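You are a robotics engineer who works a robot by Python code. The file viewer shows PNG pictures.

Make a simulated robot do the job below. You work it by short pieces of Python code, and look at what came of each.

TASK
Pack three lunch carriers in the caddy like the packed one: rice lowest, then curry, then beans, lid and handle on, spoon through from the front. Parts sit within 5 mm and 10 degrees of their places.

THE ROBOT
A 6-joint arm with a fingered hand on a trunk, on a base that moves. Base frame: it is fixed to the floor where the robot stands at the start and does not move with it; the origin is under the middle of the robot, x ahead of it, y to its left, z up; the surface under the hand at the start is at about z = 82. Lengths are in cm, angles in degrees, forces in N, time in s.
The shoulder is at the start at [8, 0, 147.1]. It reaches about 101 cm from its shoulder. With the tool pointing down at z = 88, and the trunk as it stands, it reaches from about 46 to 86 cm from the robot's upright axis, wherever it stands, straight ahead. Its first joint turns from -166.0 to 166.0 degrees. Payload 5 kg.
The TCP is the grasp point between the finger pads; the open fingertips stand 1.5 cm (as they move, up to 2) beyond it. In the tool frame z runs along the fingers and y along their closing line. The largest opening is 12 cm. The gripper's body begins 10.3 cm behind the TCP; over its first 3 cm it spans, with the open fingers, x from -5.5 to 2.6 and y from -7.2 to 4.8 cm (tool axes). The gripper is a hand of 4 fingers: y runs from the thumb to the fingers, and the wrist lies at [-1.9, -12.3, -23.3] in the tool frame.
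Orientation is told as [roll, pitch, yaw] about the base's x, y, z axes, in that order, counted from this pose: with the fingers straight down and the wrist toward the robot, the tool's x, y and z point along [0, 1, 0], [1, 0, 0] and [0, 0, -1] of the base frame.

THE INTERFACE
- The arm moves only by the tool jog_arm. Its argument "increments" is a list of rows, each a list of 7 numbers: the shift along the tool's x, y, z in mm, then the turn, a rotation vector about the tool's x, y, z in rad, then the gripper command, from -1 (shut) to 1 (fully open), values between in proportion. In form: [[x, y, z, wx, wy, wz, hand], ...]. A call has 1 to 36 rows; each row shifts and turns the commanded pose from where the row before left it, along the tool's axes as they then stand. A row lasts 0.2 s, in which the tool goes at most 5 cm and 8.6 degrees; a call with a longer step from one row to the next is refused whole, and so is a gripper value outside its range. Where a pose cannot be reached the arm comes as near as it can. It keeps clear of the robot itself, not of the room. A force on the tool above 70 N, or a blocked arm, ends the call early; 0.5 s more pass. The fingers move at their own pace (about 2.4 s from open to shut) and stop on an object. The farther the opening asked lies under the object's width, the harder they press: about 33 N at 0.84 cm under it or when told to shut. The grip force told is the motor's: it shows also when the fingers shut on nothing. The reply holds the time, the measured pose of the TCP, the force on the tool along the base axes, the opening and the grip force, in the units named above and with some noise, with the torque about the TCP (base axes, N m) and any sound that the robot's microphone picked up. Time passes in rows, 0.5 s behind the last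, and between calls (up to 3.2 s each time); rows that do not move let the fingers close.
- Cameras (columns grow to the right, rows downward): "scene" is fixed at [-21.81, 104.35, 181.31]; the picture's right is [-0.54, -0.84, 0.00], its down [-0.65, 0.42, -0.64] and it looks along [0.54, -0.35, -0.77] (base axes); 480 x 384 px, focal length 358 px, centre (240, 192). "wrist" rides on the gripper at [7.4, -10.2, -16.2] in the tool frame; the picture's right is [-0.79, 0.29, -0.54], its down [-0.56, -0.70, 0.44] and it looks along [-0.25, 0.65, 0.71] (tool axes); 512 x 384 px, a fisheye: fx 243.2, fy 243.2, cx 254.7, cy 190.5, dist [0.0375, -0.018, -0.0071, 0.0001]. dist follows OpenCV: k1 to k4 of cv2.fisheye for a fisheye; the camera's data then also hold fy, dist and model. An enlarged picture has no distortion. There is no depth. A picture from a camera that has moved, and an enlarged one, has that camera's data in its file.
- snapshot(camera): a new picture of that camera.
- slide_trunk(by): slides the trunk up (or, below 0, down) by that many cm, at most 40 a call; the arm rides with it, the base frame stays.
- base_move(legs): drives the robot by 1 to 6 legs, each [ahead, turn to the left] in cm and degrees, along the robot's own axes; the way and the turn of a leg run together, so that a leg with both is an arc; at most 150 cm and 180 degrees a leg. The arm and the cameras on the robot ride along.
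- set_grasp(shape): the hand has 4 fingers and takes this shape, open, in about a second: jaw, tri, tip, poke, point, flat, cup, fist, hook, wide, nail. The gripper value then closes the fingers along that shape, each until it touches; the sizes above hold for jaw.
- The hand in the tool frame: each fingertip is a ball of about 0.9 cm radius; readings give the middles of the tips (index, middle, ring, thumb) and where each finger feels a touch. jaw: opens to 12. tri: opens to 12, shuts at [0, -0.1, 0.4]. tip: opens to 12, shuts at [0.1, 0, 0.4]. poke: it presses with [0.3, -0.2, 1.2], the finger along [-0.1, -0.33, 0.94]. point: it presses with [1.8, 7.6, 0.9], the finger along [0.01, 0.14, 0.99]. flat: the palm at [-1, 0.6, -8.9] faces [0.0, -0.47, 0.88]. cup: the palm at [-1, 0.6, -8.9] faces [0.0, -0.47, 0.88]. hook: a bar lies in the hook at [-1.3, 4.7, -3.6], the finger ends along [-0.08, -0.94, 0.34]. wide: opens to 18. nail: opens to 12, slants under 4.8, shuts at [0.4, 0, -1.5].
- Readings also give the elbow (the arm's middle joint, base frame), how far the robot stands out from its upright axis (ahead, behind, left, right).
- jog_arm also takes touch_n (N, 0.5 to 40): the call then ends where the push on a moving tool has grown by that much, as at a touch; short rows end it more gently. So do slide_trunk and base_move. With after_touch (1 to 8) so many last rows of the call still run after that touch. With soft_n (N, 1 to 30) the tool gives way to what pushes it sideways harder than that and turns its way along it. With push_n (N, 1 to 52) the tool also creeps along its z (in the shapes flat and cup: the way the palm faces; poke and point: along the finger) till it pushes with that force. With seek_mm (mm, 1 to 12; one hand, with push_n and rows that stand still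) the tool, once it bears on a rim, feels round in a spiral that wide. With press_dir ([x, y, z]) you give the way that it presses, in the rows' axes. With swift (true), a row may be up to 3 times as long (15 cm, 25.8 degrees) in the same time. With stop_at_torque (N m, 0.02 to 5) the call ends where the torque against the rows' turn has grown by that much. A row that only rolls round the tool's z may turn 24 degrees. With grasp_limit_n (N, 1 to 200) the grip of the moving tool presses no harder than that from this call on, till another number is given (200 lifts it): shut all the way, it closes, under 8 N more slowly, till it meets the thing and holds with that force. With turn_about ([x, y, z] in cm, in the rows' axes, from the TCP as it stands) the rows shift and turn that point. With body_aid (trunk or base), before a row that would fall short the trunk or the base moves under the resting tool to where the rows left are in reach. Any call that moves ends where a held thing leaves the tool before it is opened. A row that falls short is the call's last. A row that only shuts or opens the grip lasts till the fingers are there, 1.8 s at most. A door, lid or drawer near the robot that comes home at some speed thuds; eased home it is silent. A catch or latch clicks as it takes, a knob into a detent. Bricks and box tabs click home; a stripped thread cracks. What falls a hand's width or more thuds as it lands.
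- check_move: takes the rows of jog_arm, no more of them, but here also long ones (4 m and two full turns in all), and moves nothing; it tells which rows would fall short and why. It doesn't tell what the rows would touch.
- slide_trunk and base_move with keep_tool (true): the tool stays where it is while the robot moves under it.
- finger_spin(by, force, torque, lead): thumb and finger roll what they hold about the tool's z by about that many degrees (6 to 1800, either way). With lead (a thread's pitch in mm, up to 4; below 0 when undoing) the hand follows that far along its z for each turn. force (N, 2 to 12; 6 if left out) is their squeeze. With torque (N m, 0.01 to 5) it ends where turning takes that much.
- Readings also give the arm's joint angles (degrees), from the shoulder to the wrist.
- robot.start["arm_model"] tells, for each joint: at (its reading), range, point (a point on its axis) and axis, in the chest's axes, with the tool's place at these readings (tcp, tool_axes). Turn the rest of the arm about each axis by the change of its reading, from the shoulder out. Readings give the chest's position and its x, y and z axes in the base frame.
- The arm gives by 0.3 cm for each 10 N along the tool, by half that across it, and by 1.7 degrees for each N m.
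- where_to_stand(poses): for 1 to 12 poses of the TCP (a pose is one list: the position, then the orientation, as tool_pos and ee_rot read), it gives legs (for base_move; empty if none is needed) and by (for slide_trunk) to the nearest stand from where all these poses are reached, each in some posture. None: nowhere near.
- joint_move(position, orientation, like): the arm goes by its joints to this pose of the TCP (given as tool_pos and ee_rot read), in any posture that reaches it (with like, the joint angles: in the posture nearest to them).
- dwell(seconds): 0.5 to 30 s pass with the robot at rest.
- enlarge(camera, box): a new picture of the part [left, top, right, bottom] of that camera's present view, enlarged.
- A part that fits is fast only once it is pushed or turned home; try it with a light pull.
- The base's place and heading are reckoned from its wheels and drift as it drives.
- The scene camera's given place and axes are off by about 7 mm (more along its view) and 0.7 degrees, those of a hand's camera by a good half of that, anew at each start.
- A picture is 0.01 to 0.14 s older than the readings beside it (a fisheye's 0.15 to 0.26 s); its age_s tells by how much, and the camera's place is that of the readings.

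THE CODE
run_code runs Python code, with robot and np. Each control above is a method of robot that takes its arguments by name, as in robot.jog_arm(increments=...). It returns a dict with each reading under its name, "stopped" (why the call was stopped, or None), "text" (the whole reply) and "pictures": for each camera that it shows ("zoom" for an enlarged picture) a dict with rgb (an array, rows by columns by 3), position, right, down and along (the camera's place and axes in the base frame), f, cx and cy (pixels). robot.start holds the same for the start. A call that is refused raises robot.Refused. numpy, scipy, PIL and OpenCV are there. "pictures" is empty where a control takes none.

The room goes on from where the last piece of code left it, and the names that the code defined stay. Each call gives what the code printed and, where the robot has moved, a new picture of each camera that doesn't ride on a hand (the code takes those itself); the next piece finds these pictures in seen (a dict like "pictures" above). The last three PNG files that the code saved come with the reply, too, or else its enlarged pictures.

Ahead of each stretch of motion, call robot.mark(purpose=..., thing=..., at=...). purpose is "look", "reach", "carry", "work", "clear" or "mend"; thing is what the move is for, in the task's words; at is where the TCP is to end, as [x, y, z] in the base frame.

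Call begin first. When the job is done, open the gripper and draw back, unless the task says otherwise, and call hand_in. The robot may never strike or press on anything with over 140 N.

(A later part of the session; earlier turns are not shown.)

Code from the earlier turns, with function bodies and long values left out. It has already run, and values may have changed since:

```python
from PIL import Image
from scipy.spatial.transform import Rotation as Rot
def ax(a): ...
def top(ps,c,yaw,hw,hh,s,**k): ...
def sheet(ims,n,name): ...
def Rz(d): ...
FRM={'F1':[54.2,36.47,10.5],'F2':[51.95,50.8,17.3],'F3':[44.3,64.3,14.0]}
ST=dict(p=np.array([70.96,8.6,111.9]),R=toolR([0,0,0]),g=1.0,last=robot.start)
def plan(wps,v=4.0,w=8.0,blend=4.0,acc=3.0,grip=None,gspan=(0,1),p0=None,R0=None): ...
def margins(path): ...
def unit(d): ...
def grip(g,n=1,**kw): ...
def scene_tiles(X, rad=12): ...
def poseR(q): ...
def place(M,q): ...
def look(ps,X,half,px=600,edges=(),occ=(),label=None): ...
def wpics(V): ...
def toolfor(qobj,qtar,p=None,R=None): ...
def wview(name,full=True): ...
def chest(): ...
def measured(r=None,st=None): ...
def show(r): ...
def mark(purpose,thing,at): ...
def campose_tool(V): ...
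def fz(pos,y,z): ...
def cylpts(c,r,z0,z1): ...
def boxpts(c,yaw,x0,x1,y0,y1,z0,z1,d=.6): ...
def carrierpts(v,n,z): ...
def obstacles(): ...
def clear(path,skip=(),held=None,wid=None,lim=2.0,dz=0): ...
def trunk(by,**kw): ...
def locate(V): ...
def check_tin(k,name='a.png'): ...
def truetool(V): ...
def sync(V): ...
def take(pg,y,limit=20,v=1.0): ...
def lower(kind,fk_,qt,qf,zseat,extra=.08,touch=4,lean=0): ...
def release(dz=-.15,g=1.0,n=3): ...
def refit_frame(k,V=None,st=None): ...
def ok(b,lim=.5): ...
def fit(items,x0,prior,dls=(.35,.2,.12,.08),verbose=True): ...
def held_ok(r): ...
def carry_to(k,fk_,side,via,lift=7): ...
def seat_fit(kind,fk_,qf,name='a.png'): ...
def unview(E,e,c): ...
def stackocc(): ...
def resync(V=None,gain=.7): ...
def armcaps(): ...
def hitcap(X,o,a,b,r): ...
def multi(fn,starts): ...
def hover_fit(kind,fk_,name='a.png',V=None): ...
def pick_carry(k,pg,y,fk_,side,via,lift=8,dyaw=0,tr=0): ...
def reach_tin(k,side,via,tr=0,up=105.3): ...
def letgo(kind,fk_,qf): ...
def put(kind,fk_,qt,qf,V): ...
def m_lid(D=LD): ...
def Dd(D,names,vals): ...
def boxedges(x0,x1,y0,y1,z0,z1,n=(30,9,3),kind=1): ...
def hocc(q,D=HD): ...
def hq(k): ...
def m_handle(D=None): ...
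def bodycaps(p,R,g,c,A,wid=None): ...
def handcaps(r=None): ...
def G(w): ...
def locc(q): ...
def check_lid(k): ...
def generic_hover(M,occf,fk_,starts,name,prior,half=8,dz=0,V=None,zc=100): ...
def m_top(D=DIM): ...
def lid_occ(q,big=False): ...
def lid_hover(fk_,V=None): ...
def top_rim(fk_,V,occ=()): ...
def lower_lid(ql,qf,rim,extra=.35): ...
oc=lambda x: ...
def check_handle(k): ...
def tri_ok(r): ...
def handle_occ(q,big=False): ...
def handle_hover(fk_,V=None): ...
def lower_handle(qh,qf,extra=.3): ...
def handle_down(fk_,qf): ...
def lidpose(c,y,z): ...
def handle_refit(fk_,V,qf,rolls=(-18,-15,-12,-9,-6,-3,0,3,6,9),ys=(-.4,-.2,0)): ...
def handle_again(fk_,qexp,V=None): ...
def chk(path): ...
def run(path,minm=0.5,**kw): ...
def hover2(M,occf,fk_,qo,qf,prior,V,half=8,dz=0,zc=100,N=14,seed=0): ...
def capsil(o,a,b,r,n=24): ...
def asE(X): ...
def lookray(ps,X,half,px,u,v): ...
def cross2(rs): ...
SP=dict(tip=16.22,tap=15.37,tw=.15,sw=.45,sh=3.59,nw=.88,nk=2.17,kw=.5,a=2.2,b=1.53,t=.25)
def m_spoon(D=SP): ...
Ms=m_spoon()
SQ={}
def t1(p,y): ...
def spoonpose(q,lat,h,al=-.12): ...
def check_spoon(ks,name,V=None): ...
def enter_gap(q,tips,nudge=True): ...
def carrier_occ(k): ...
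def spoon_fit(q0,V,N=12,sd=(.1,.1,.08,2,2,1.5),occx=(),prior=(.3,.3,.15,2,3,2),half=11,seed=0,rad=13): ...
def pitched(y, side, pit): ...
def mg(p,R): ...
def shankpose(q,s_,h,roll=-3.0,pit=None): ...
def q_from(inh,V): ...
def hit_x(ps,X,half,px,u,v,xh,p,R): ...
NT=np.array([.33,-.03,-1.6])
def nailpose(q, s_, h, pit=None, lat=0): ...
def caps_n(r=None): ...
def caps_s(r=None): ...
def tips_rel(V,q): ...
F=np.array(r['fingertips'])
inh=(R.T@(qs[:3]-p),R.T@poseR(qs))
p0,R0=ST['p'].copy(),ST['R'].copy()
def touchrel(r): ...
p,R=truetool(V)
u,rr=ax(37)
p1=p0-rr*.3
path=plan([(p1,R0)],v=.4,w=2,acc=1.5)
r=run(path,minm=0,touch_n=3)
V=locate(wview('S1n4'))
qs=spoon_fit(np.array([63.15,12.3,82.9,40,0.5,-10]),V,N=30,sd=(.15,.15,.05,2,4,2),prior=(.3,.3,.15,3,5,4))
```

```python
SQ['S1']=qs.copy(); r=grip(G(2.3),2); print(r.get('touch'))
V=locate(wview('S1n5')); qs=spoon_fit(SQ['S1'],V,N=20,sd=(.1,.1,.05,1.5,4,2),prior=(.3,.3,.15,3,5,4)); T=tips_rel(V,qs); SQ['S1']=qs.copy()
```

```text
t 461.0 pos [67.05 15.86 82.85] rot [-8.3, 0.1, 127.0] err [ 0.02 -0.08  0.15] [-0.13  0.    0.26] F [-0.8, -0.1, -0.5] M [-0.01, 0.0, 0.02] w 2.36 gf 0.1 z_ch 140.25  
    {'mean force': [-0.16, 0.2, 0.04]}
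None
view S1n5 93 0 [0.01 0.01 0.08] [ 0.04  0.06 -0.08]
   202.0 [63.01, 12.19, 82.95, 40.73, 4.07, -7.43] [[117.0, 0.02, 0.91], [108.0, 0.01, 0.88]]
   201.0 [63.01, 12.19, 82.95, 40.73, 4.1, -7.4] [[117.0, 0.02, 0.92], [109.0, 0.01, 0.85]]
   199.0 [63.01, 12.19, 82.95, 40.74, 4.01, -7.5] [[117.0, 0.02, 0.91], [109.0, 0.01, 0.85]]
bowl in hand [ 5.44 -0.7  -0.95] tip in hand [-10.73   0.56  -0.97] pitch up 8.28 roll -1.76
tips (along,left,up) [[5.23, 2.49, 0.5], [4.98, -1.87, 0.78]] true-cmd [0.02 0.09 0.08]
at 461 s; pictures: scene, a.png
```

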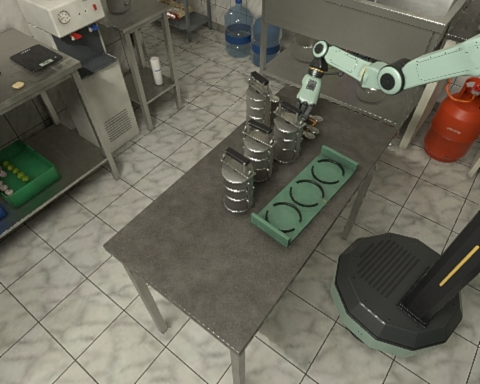

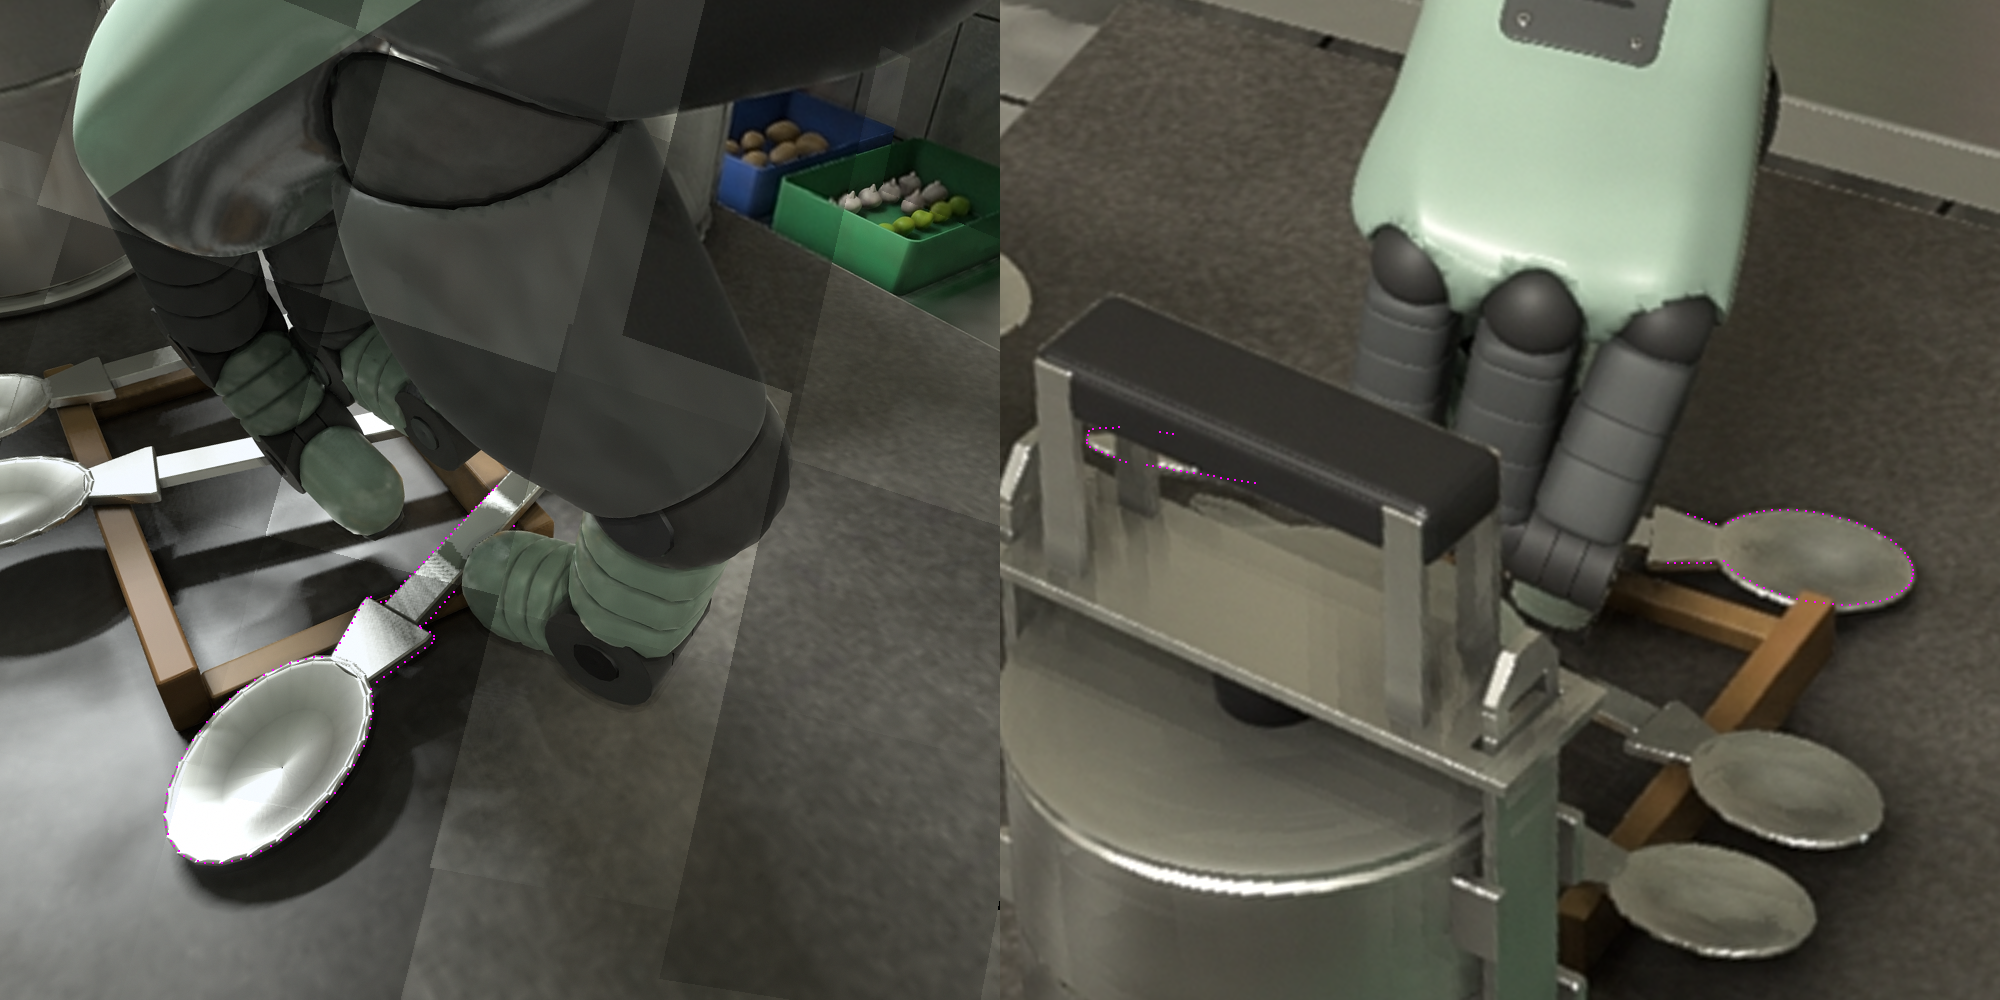

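```python
def shift_tips(q,T,s_,lat,h,v=.5):
    Rs=poseR(q); x=Rs[:,0]; y=unit(np.cross([0,0,1],x)); z=np.cross(x,y); d=np.array([s_,lat,h])-T.mean(0)
    return run(plan([(ST['p']+d@np.array([x,y,z]),ST['R'])],v=v,acc=1.5),minm=0,touch_n=3)
r=shift_tips(qs,T,2.8,.1,.54); print(r.get('touch'))
V=locate(wview('S1n6')); qs=spoon_fit(SQ['S1'],V,N=10,sd=(.05,.05,.05,1,3,2),prior=(.3,.3,.15,3,5,4)); T=tips_rel(V,qs)
if not r['stopped'] and 'touch' not in r and abs(T[:,0].mean()-2.8)<.2 and abs(T[:,2].mean()-.55)<.15:
    r=grip(-1,3,grasp_limit_n=5); touchrel(r)
    V=locate(wview('S1n7')); qs=spoon_fit(qs,V,N=30,sd=(.1,.1,.08,2,5,4),prior=(.3,.3,.15,3,5,4)); T=tips_rel(V,qs)
    p,R=truetool(V); sheet([look(wpics(V),p+R@NT,3.5,900),look(scene_tiles(p,8),p+R@NT,3.5,900)],2,'b.png')
```

```text
t 462.7 pos [65.78 14.28 82.3 ] rot [-8.2, 0.2, 126.8] err [ 0.34 -0.01  0.02] [-0.27  0.03  0.06] F [0.2, 0.7, -0.9] M [0.0, -0.01, -0.01] w 2.36 gf 0.0 z_ch 140.25  
None
view S1n6 84 2 [-0.05  0.03  0.11] [ 0.21  0.01 -0.09]
   193.0 [63.01, 12.17, 82.95, 41.06, 4.42, -6.91] [[142.0, 0.01, 0.95], [95.0, 0.03, 0.61]]
   187.0 [63.0, 12.17, 82.95, 41.02, 4.48, -6.95] [[142.0, 0.01, 0.96], [91.0, 0.02, 0.56]]
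   186.0 [63.02, 12.18, 82.95, 41.09, 4.4, -6.88] [[141.0, 0.01, 0.94], [92.0, 0.02, 0.59]]
bowl in hand [ 3.27 -0.27 -1.16] tip in hand [-12.89   1.07  -1.13] pitch up 8.12 roll -1.20
tips (along,left,up) [[3.04, 2.21, 0.3], [2.77, -2.15, 0.59]] true-cmd [ 0.15  0.11 -0.01]
t 464.6 pos [65.77 14.26 82.35] rot [-8.1, 0.2, 126.9] err [ 0.33 -0.03  0.07] [-0.33  0.11  0.16] F [0.6, 0.6, 1.7] M [0.02, 0.02, -0.02] w 1.05 gf 5.1 z_ch 140.26  
    {'mean force': [0.02, 0.06, 0.32], 'touch': [[-0.08, 0.63, -0.79], None, None, [0.21, -1.07, -1.01]]}
tips [[0.51, 1.27, -1.56], [0.28, -1.84, -1.71]] touch rel [[-0.59, -0.64, 0.77], [-0.07, 0.77, 0.7]]
view S1n7 90 1 [-0.06  0.04  0.1 ] [ 0.21  0.02 -0.09]
   172.0 [63.21, 11.92, 83.08, 42.3, 2.88, -8.66] [[110.0, 0.02, 0.82], [94.0, 0.01, 0.87]]
   149.0 [63.15, 12.03, 82.92, 42.05, 5.16, -6.46] [[103.0, 0.01, 0.84], [84.0, 0.02, 0.74]]
   129.0 [63.13, 11.99, 82.94, 39.26, 0.16, -5.72] [[66.0, 0.02, 0.79], [95.0, 0.02, 0.81]]
bowl in hand [ 3.24 -0.58 -1.24] tip in hand [-12.89   1.14  -1.28] pitch up 8.33 roll -3.69
tips (along,left,up) [[2.91, 1.56, 0.29], [2.81, -1.55, 0.49]] true-cmd [0.15 0.1  0.04]
at 465 s; pictures: scene, a.png, b.png
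```

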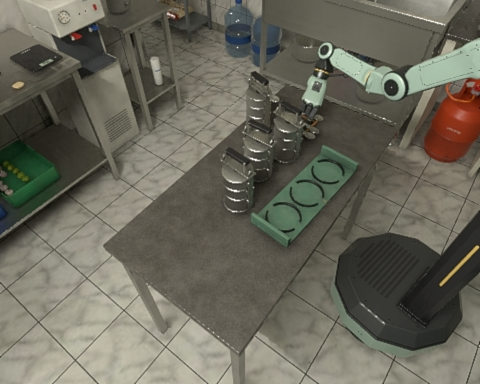

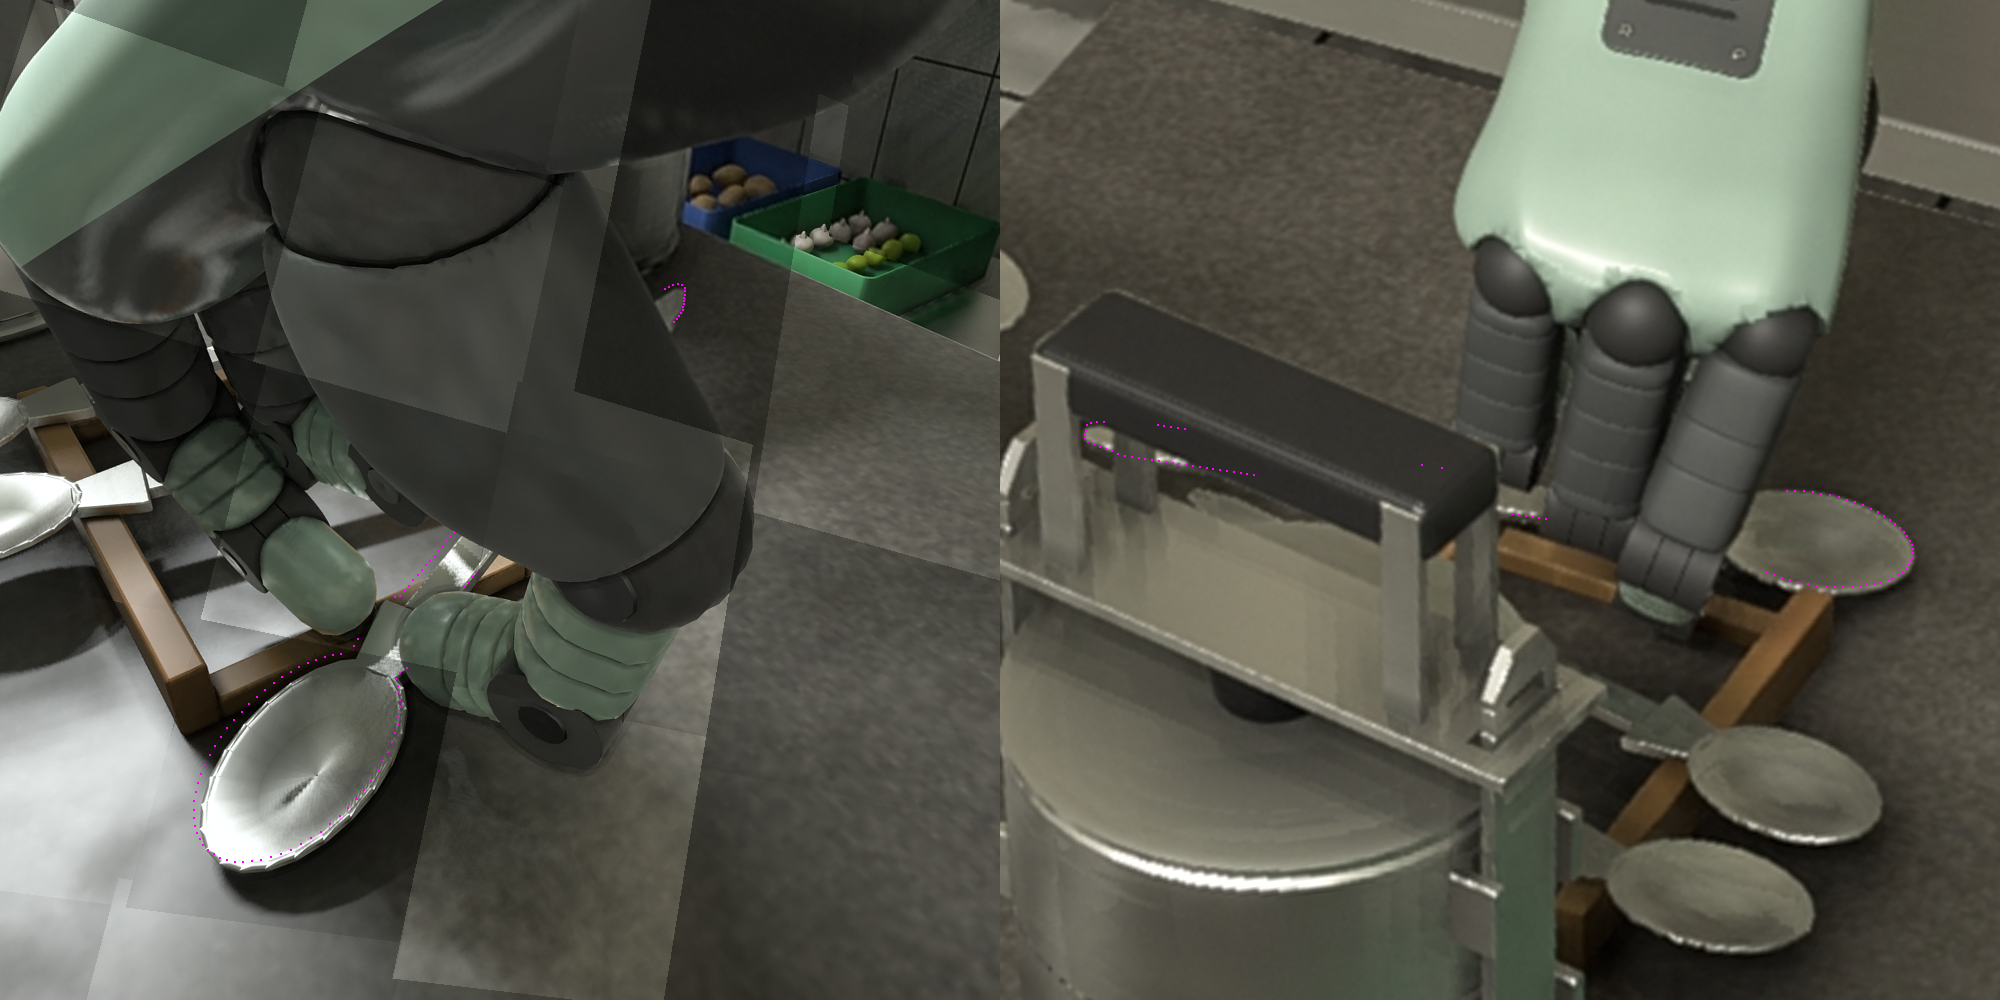

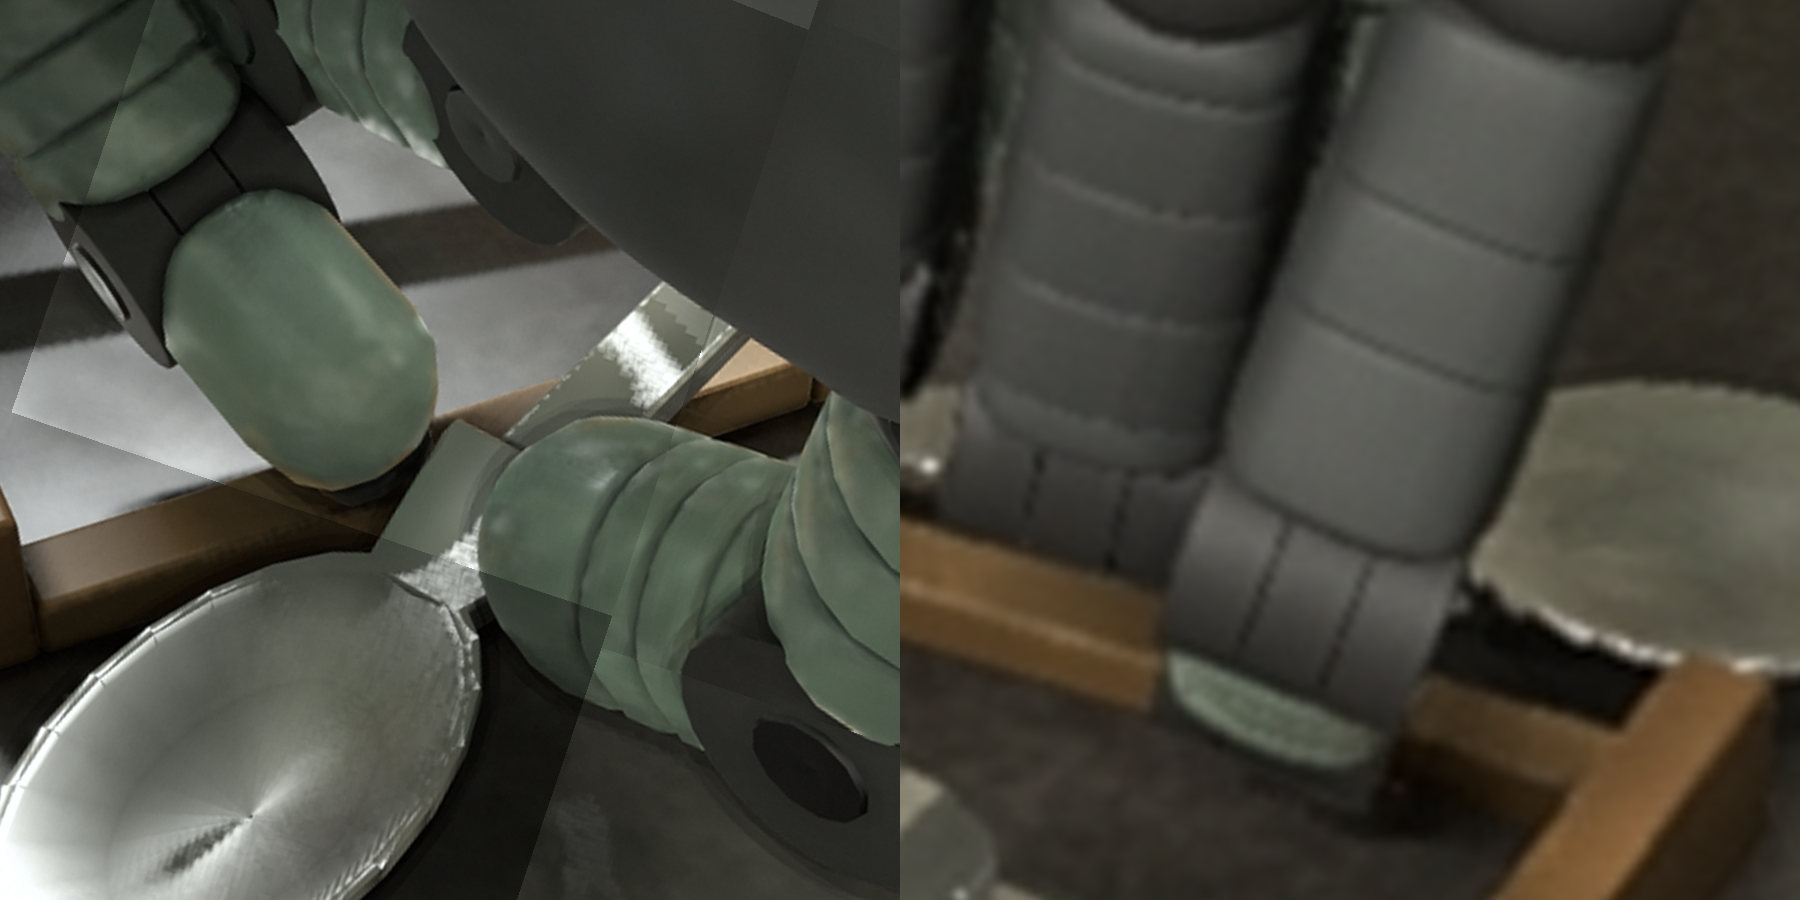

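```python
def qrp(c,yaw,pit,roll):
    u,rr=ax(yaw); Rs=Rot.from_rotvec(np.radians(rr*pit)).as_matrix()@Rz(yaw)@Rot.from_rotvec([np.radians(roll),0,0]).as_matrix()
    z=Rs[:,2]; a=np.cross([0,0,1],z); n=np.linalg.norm(a); t=np.degrees(np.arctan2(n,z[2]))*a/max(n,1e-9); M=Rot.from_rotvec(-np.radians(t)).as_matrix()@Rs
    return np.r_[c,np.degrees(np.arctan2(M[1,0],M[0,0])),t[:2]]
def spoon_scan(starts,V,half=11,rad=13,occx=(),dls=(.3,.2,.15,.1,.07),prior=(.3,.3,.3,3,6,6)):
    wp=wpics(V); q0=np.array(starts[0]); c=q0[:3]+poseR(q0)@[7,0,0]; st=scene_tiles(c,rad); caps=caps_s(); occS=caps+armcaps()+stackocc()+sum([carrier_occ(k) for k in FRM],[])+list(occx)
    its=[(wp,lambda x:place(Ms,x),lambda x:caps+list(occx),1),(st,lambda x:place(Ms,x),lambda x:occS,.7)]
    q=multi(lambda q:fit(its,q,prior,dls=dls,verbose=False),starts)
    sheet([look(wp,c,half,1000,[place(Ms,q)],caps),look(st,c,half,1000,[place(Ms,q)],occS)],2,'a.png')
    p,R=truetool(V); Rs=poseR(q); M=R.T@Rs
    print('bowl in hand',R.T@(q[:3]-p),'tip in hand',R.T@(q[:3]+Rs@[SP['tip'],0,0]-p),'yaw %.2f pitch up %.2f roll %.2f'%(np.degrees(np.arctan2(Rs[1,0],Rs[0,0])),np.degrees(np.arcsin(Rs[2,0])),np.degrees(np.arcsin(Rs[2,1]))),'| in hand: yaw %.1f pitch up %.1f roll %.1f'%(np.degrees(np.arctan2(M[1,0],-M[0,0])),np.degrees(np.arcsin(-M[2,0])),np.degrees(np.arcsin(-M[2,1])))); return q
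qs=spoon_scan([qrp([63.2,11.95,z],42.3,8.3,ro) for ro in(-8,-12,-16,-20,-25) for z in(82.9,83.0,83.1)],V)
p,R=truetool(V); inh=(R.T@(qs[:3]-p),R.T@poseR(qs)); p0,R0=ST['p'].copy(),ST['R'].copy()
r=run(plan([(p0+[0,0,1.2],R0)],v=.35,w=2,acc=1.5),minm=0); touchrel(r)
V=locate(wview('S1n8')); p,R=truetool(V); sheet([look(wpics(V),p+R@[-3,0,-1],11,1000),look(scene_tiles(p,14),p+R@[-3,0,-1],11,1000)],2,'b.png')
```

```text
181.0 [63.23, 11.9, 82.95, 42.0, -0.99, -12.82] [[114.0, 0.01, 0.89], [89.0, 0.01, 0.9]]
   179.0 [63.23, 11.9, 82.95, 42.0, -0.97, -12.8] [[114.0, 0.01, 0.88], [88.0, 0.01, 0.9]]
   172.0 [63.24, 11.92, 82.95, 42.04, -1.42, -12.4] [[117.0, 0.01, 0.79], [93.0, 0.01, 0.85]]
bowl in hand [ 3.25 -0.61 -1.11] tip in hand [-12.87   1.15  -1.3 ] yaw 42.72 pitch up 8.83 roll -9.27 | in hand: yaw 6.3 pitch up 0.6 roll -8.3
t 465.9 pos [65.72 14.36 83.59] rot [-8.3, 0.2, 126.9] err [0.28 0.07 0.11] [-0.21 -0.06  0.16] F [0.3, -0.2, 0.2] M [0.03, -0.02, 0.01] w 1.0 gf 5.6 z_ch 140.25  
    {'touch': [[-0.01, 0.63, -0.67], None, None, [0.23, -1.16, -0.99]]}
tips [[0.51, 1.27, -1.56], [0.36, -1.85, -1.53]] touch rel [[-0.52, -0.64, 0.89], [-0.13, 0.69, 0.54]]
view S1n8 95 1 [-0.02 -0.04  0.08] [ 0.05 -0.   -0.18]
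at 466 s; pictures: scene, a.png, b.png
```

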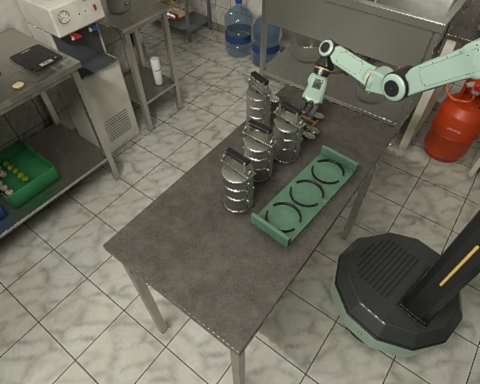

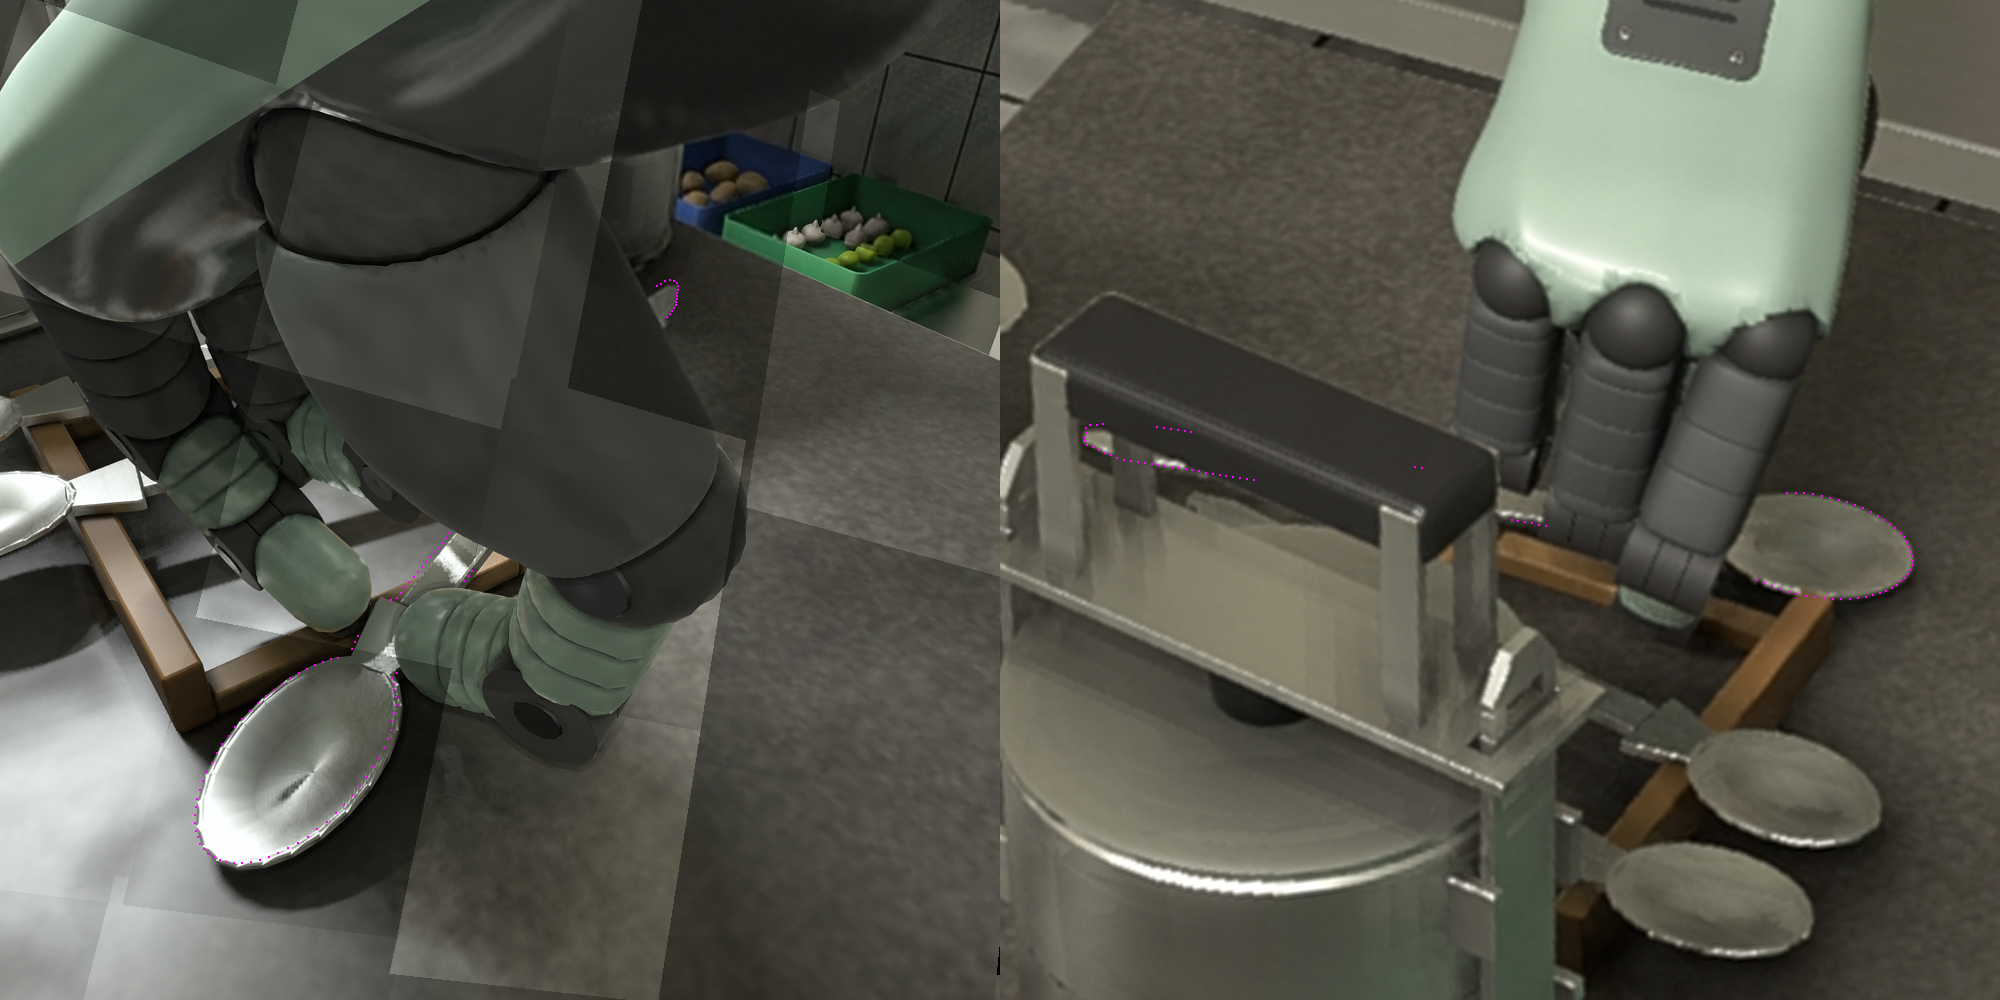

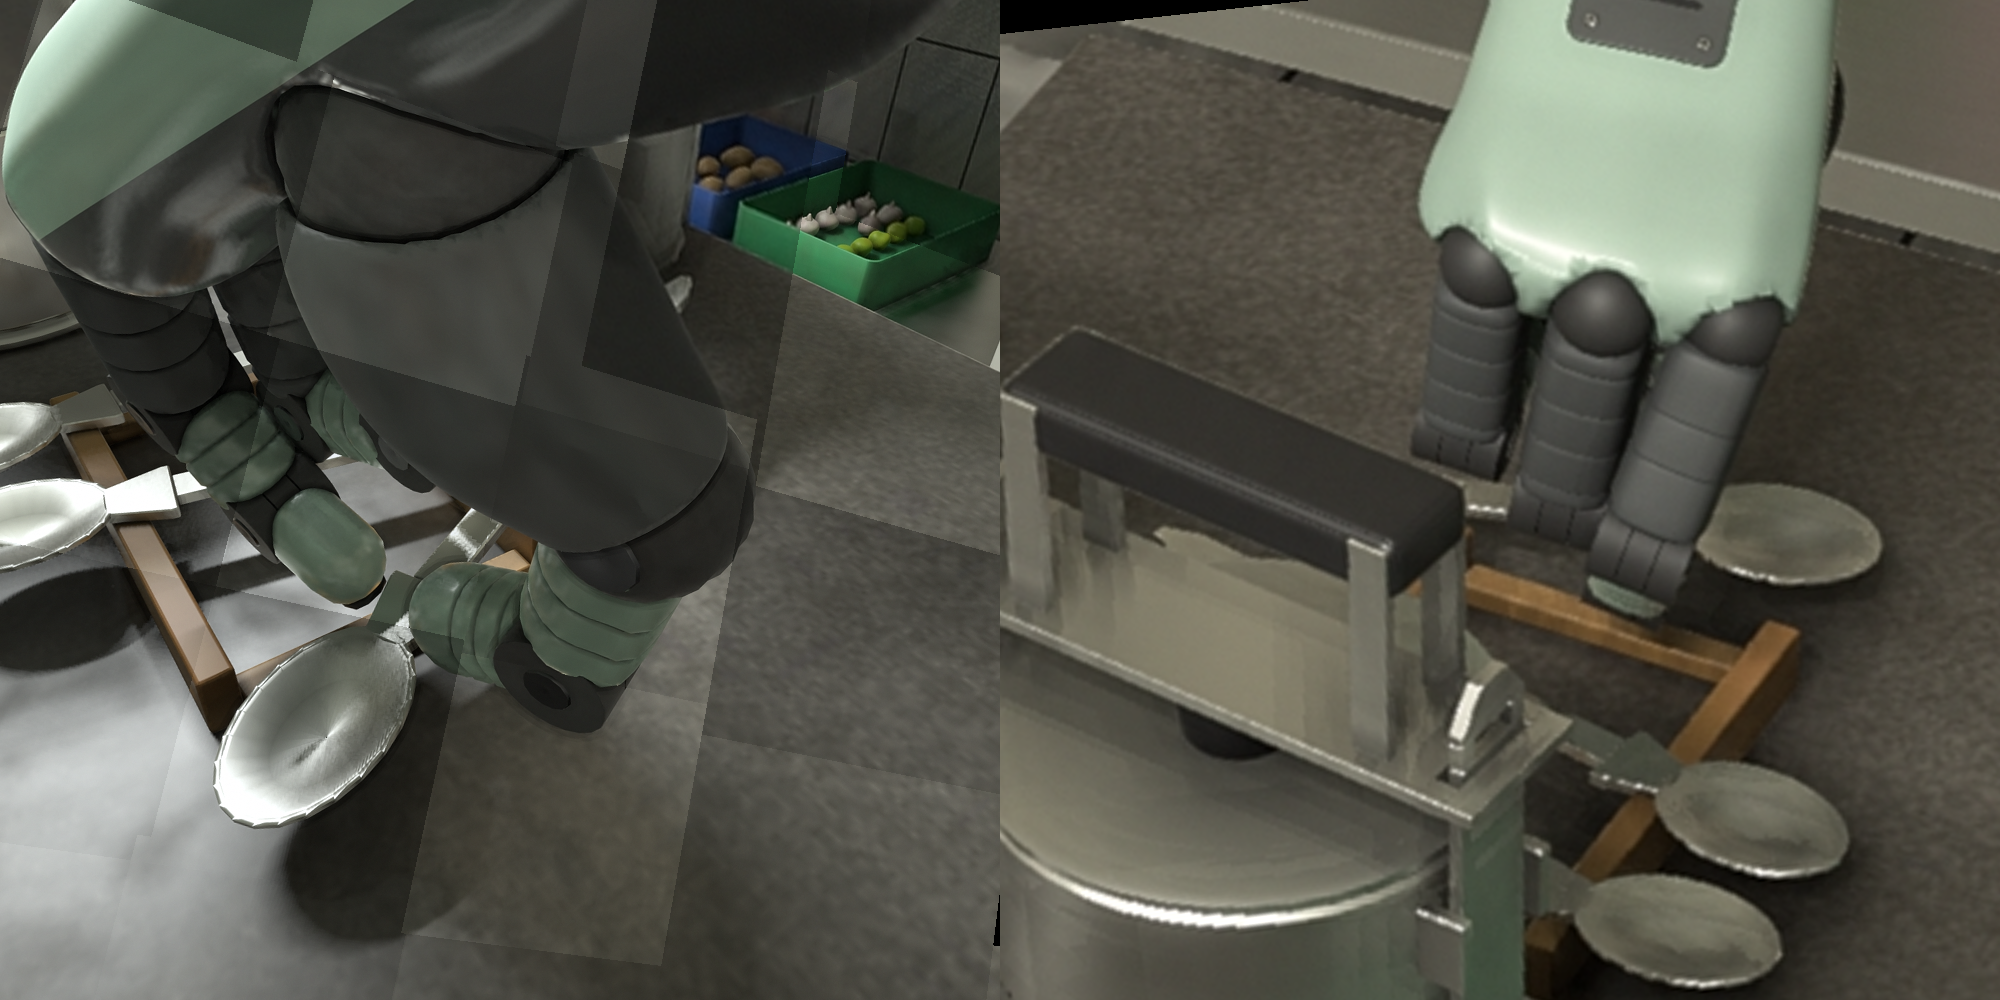

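```python
def starts_from(q,n=12,sd=(.08,.08,.08,1,2,3),seed=0):
    Rs=poseR(q); y=np.degrees(np.arctan2(Rs[1,0],Rs[0,0])); pi=np.degrees(np.arcsin(Rs[2,0])); ro=np.degrees(np.arcsin(Rs[2,1])); rng=np.random.default_rng(seed); out=[np.array(q)]
    for _ in range(n):
        e=rng.normal(size=6)*sd; q2=qrp(q[:3],y+e[3],pi+e[4],ro+e[5]); q2[:3]=q[:3]+e[:3]+(Rs-poseR(q2))@[3,0,0]; out.append(q2)
    return out
qs=spoon_scan(starts_from(q_from(inh,V),24),V)
r=robot.dwell(seconds=4); show(r); touchrel(r)
V2=wview('S1n9'); V2['e']=V['e'].copy(); qs2=spoon_scan(starts_from(qs,12),V2)
p,R=truetool(V); X=p+R@[-3,0,-1]; a=np.array(look(wpics(V),X,11,1000)).astype(float); b=np.array(look(wpics(V2),X,11,1000)).astype(float)
Image.fromarray(np.clip(128+2*(a-b),0,255).astype(np.uint8)).save('b.png')
```

```text
169.0 [63.23, 11.88, 84.15, 41.92, -1.65, -10.37] [[119.0, 0.02, 0.84], [78.0, 0.01, 0.88]]
   160.0 [63.27, 11.84, 84.11, 42.54, -0.99, -10.12] [[130.0, 0.01, 0.76], [83.0, 0.01, 0.73]]
   159.0 [63.2, 11.87, 84.06, 41.98, -3.84, -12.98] [[125.0, 0.02, 0.82], [76.0, 0.02, 0.75]]
bowl in hand [ 3.23 -0.66 -1.22] tip in hand [-12.89   1.03  -0.77] yaw 42.39 pitch up 6.59 roll -8.14 | in hand: yaw 6.0 pitch up -1.6 roll -7.2
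t 469.9 pos [65.7  14.36 83.56] rot [-8.2, 0.2, 126.9] err [0.26 0.07 0.08] [-0.27  0.03  0.16] F [0.0, -0.4, 0.4] M [-0.01, 0.01, 0.01] w 1.0 gf 4.8 z_ch 140.25  
    {'mean force': [-0.07, -0.04, -0.25], 'touch': [[0.03, 0.67, -0.79], None, None, [0.2, -1.05, -0.91]]}
tips [[0.51, 1.27, -1.56], [0.36, -1.85, -1.53]] touch rel [[-0.48, -0.6, 0.77], [-0.16, 0.8, 0.62]]
   186.0 [63.25, 11.84, 84.11, 42.62, -0.37, -9.34] [[128.0, 0.02, 0.92], [87.0, 0.01, 0.78]]
   185.0 [63.25, 11.84, 84.11, 42.63, -0.3, -9.28] [[129.0, 0.02, 0.91], [87.0, 0.01, 0.78]]
   179.0 [63.25, 11.84, 84.11, 42.61, -0.49, -9.45] [[128.0, 0.02, 0.85], [89.0, 0.01, 0.79]]
bowl in hand [ 3.23 -0.71 -1.21] tip in hand [-12.87   1.15  -0.78] yaw 43.00 pitch up 6.61 roll -6.58 | in hand: yaw 6.6 pitch up -1.5 roll -5.6
at 470 s; pictures: scene, a.png, b.png
```

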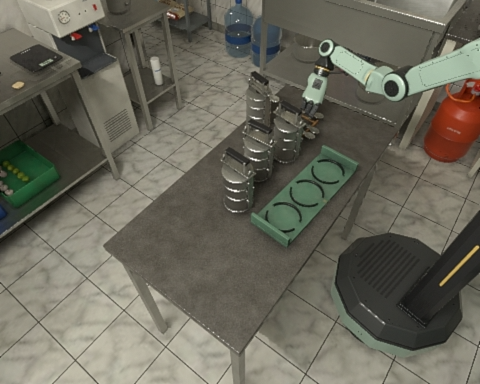

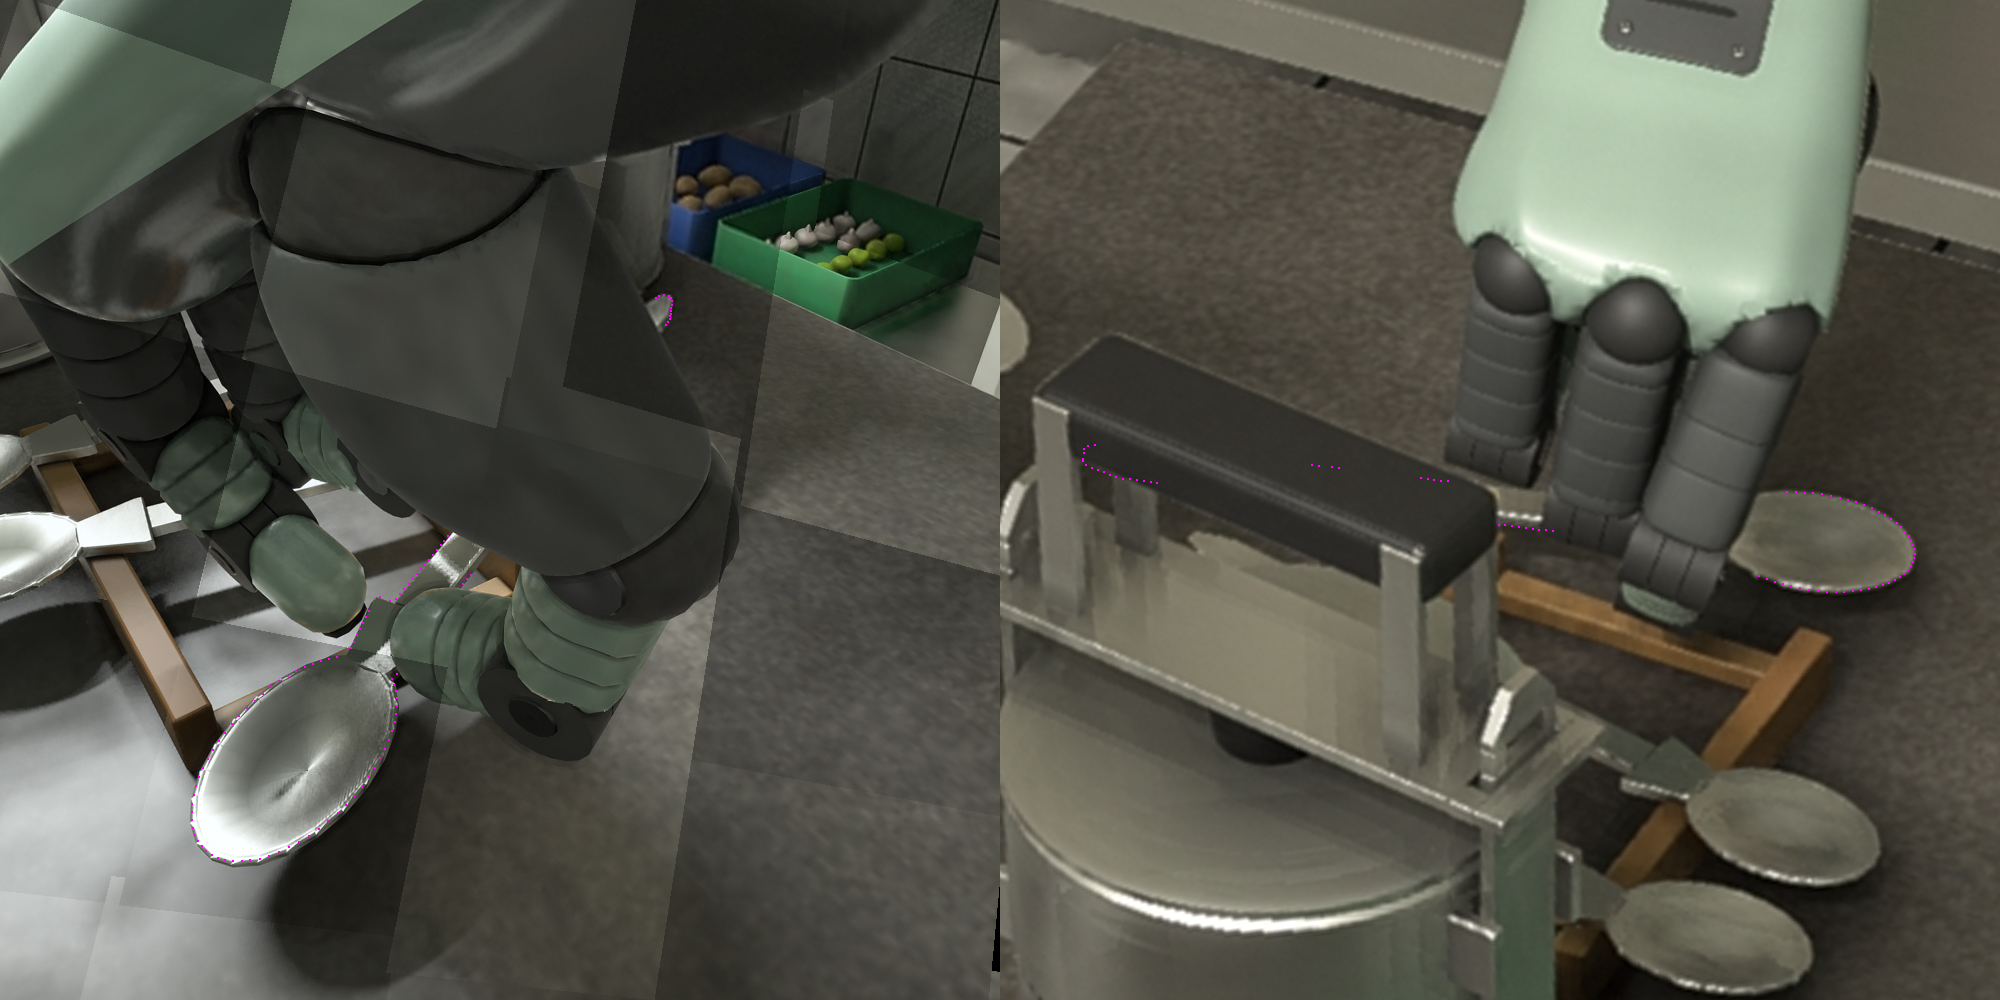

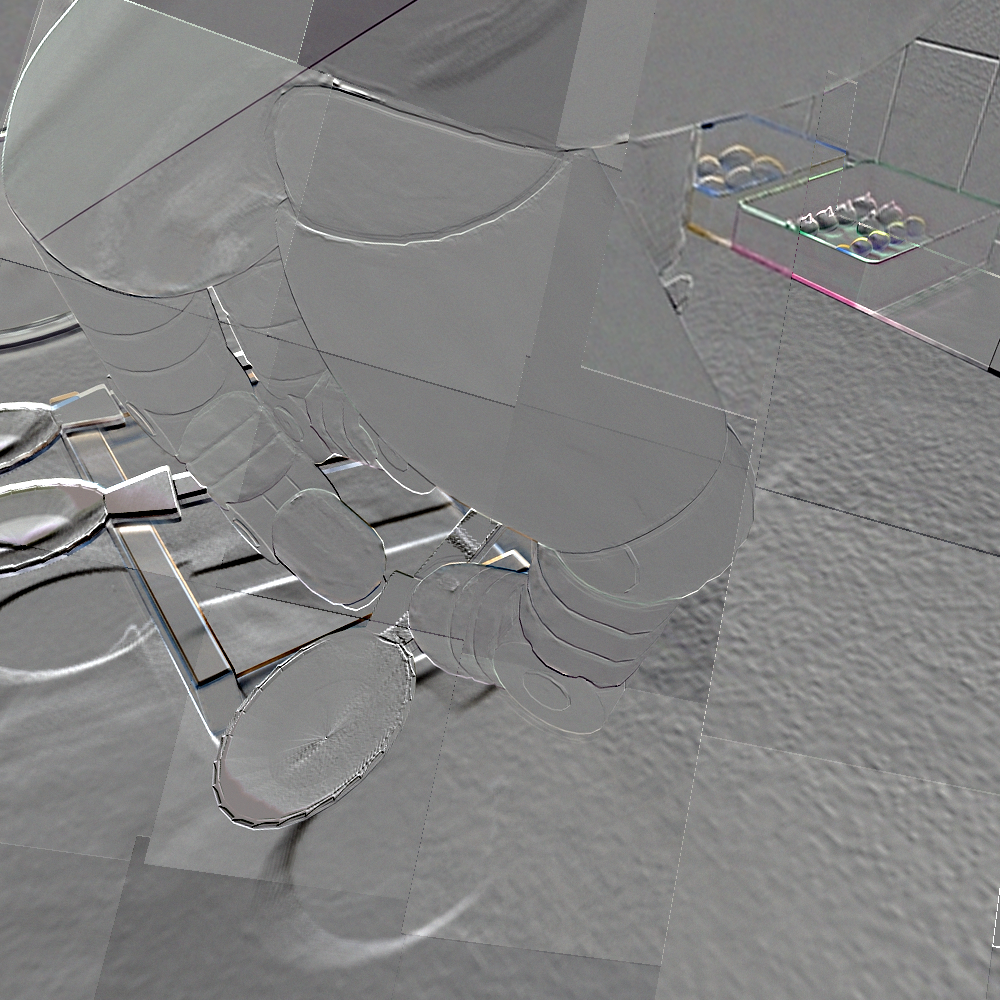

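```python
p,R=truetool(V2); inh=(R.T@(qs2[:3]-p),R.T@poseR(qs2)); u,rr=ax(20.4)
cS=np.array([58.64,14.33,0])+u*.1+rr*.3
def tar(c,yaw,pit,roll,qo=None): return toolfor(qs2 if qo is None else qo,qrp(c,yaw,pit,roll))
w1=tar(qs2[:3]+[0,0,.9],41,4,-6); w2=tar(cS+[0,0,85.0],21,0,-6); w3=tar(cS+[0,0,84.7],20.4,0,-6)
path=plan([(w1[0],w1[1],.4),(w2[0],w2[1],.2),w3],v=.8,w=3,acc=2.5); path+=[path[-1]]*2; print(np.round(margins(path)[0]))
mark('mend','spoon',w3[0]-[0,0,.6]); r=run(path,minm=0); touchrel(r)
V=locate(wview('S1over')); qs=spoon_scan(starts_from(q_from(inh,V),12),V)
c0=np.array([58.64,14.33,83.62])+u*6
sheet([top(ps,c0,20.4,5,7,60,grid=.5) for ps in (wpics(V),scene_tiles(c0,12))],2,'b.png')
```

```text
[10.  9.  9.  9. 10. 10. 10. 11. 11. 12. 12. 12. 12.]
t 472.6 pos [61.93 15.47 83.81] rot [-1.6, 0.1, 104.4] err [ 0.22 -0.02  0.11] [0.02 0.15 0.21] F [-0.2, 0.8, -0.1] M [0.0, -0.01, -0.01] w 1.01 gf 5.0 z_ch 140.25  
    {'mean force': [0.4, 0.24, -0.3], 'touch': [[-0.05, 0.56, -0.81], None, None, [0.16, -1.1, -0.93]]}
tips [[0.51, 1.27, -1.56], [0.36, -1.85, -1.53]] touch rel [[-0.56, -0.71, 0.75], [-0.2, 0.75, 0.6]]
view S1over 71 1 [-0.04 -0.04  0.06] [-0.01  0.1   0.02]
   170.0 [58.82, 14.07, 84.74, 20.74, -1.39, -0.39] [[119.0, 0.01, 0.91], [72.0, 0.02, 0.86]]
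   166.0 [58.82, 14.07, 84.73, 20.74, -1.11, -0.9] [[124.0, 0.01, 0.93], [71.0, 0.02, 0.72]]
   166.0 [58.82, 14.07, 84.73, 20.75, -1.12, -0.89] [[124.0, 0.01, 0.92], [71.0, 0.01, 0.73]]
bowl in hand [ 3.23 -0.74 -1.16] tip in hand [-12.86   1.19  -0.67] yaw 20.73 pitch up -0.12 roll -1.43 | in hand: yaw 6.8 pitch up -1.7 roll -1.1
at 473 s; pictures: scene, a.png, b.png
```

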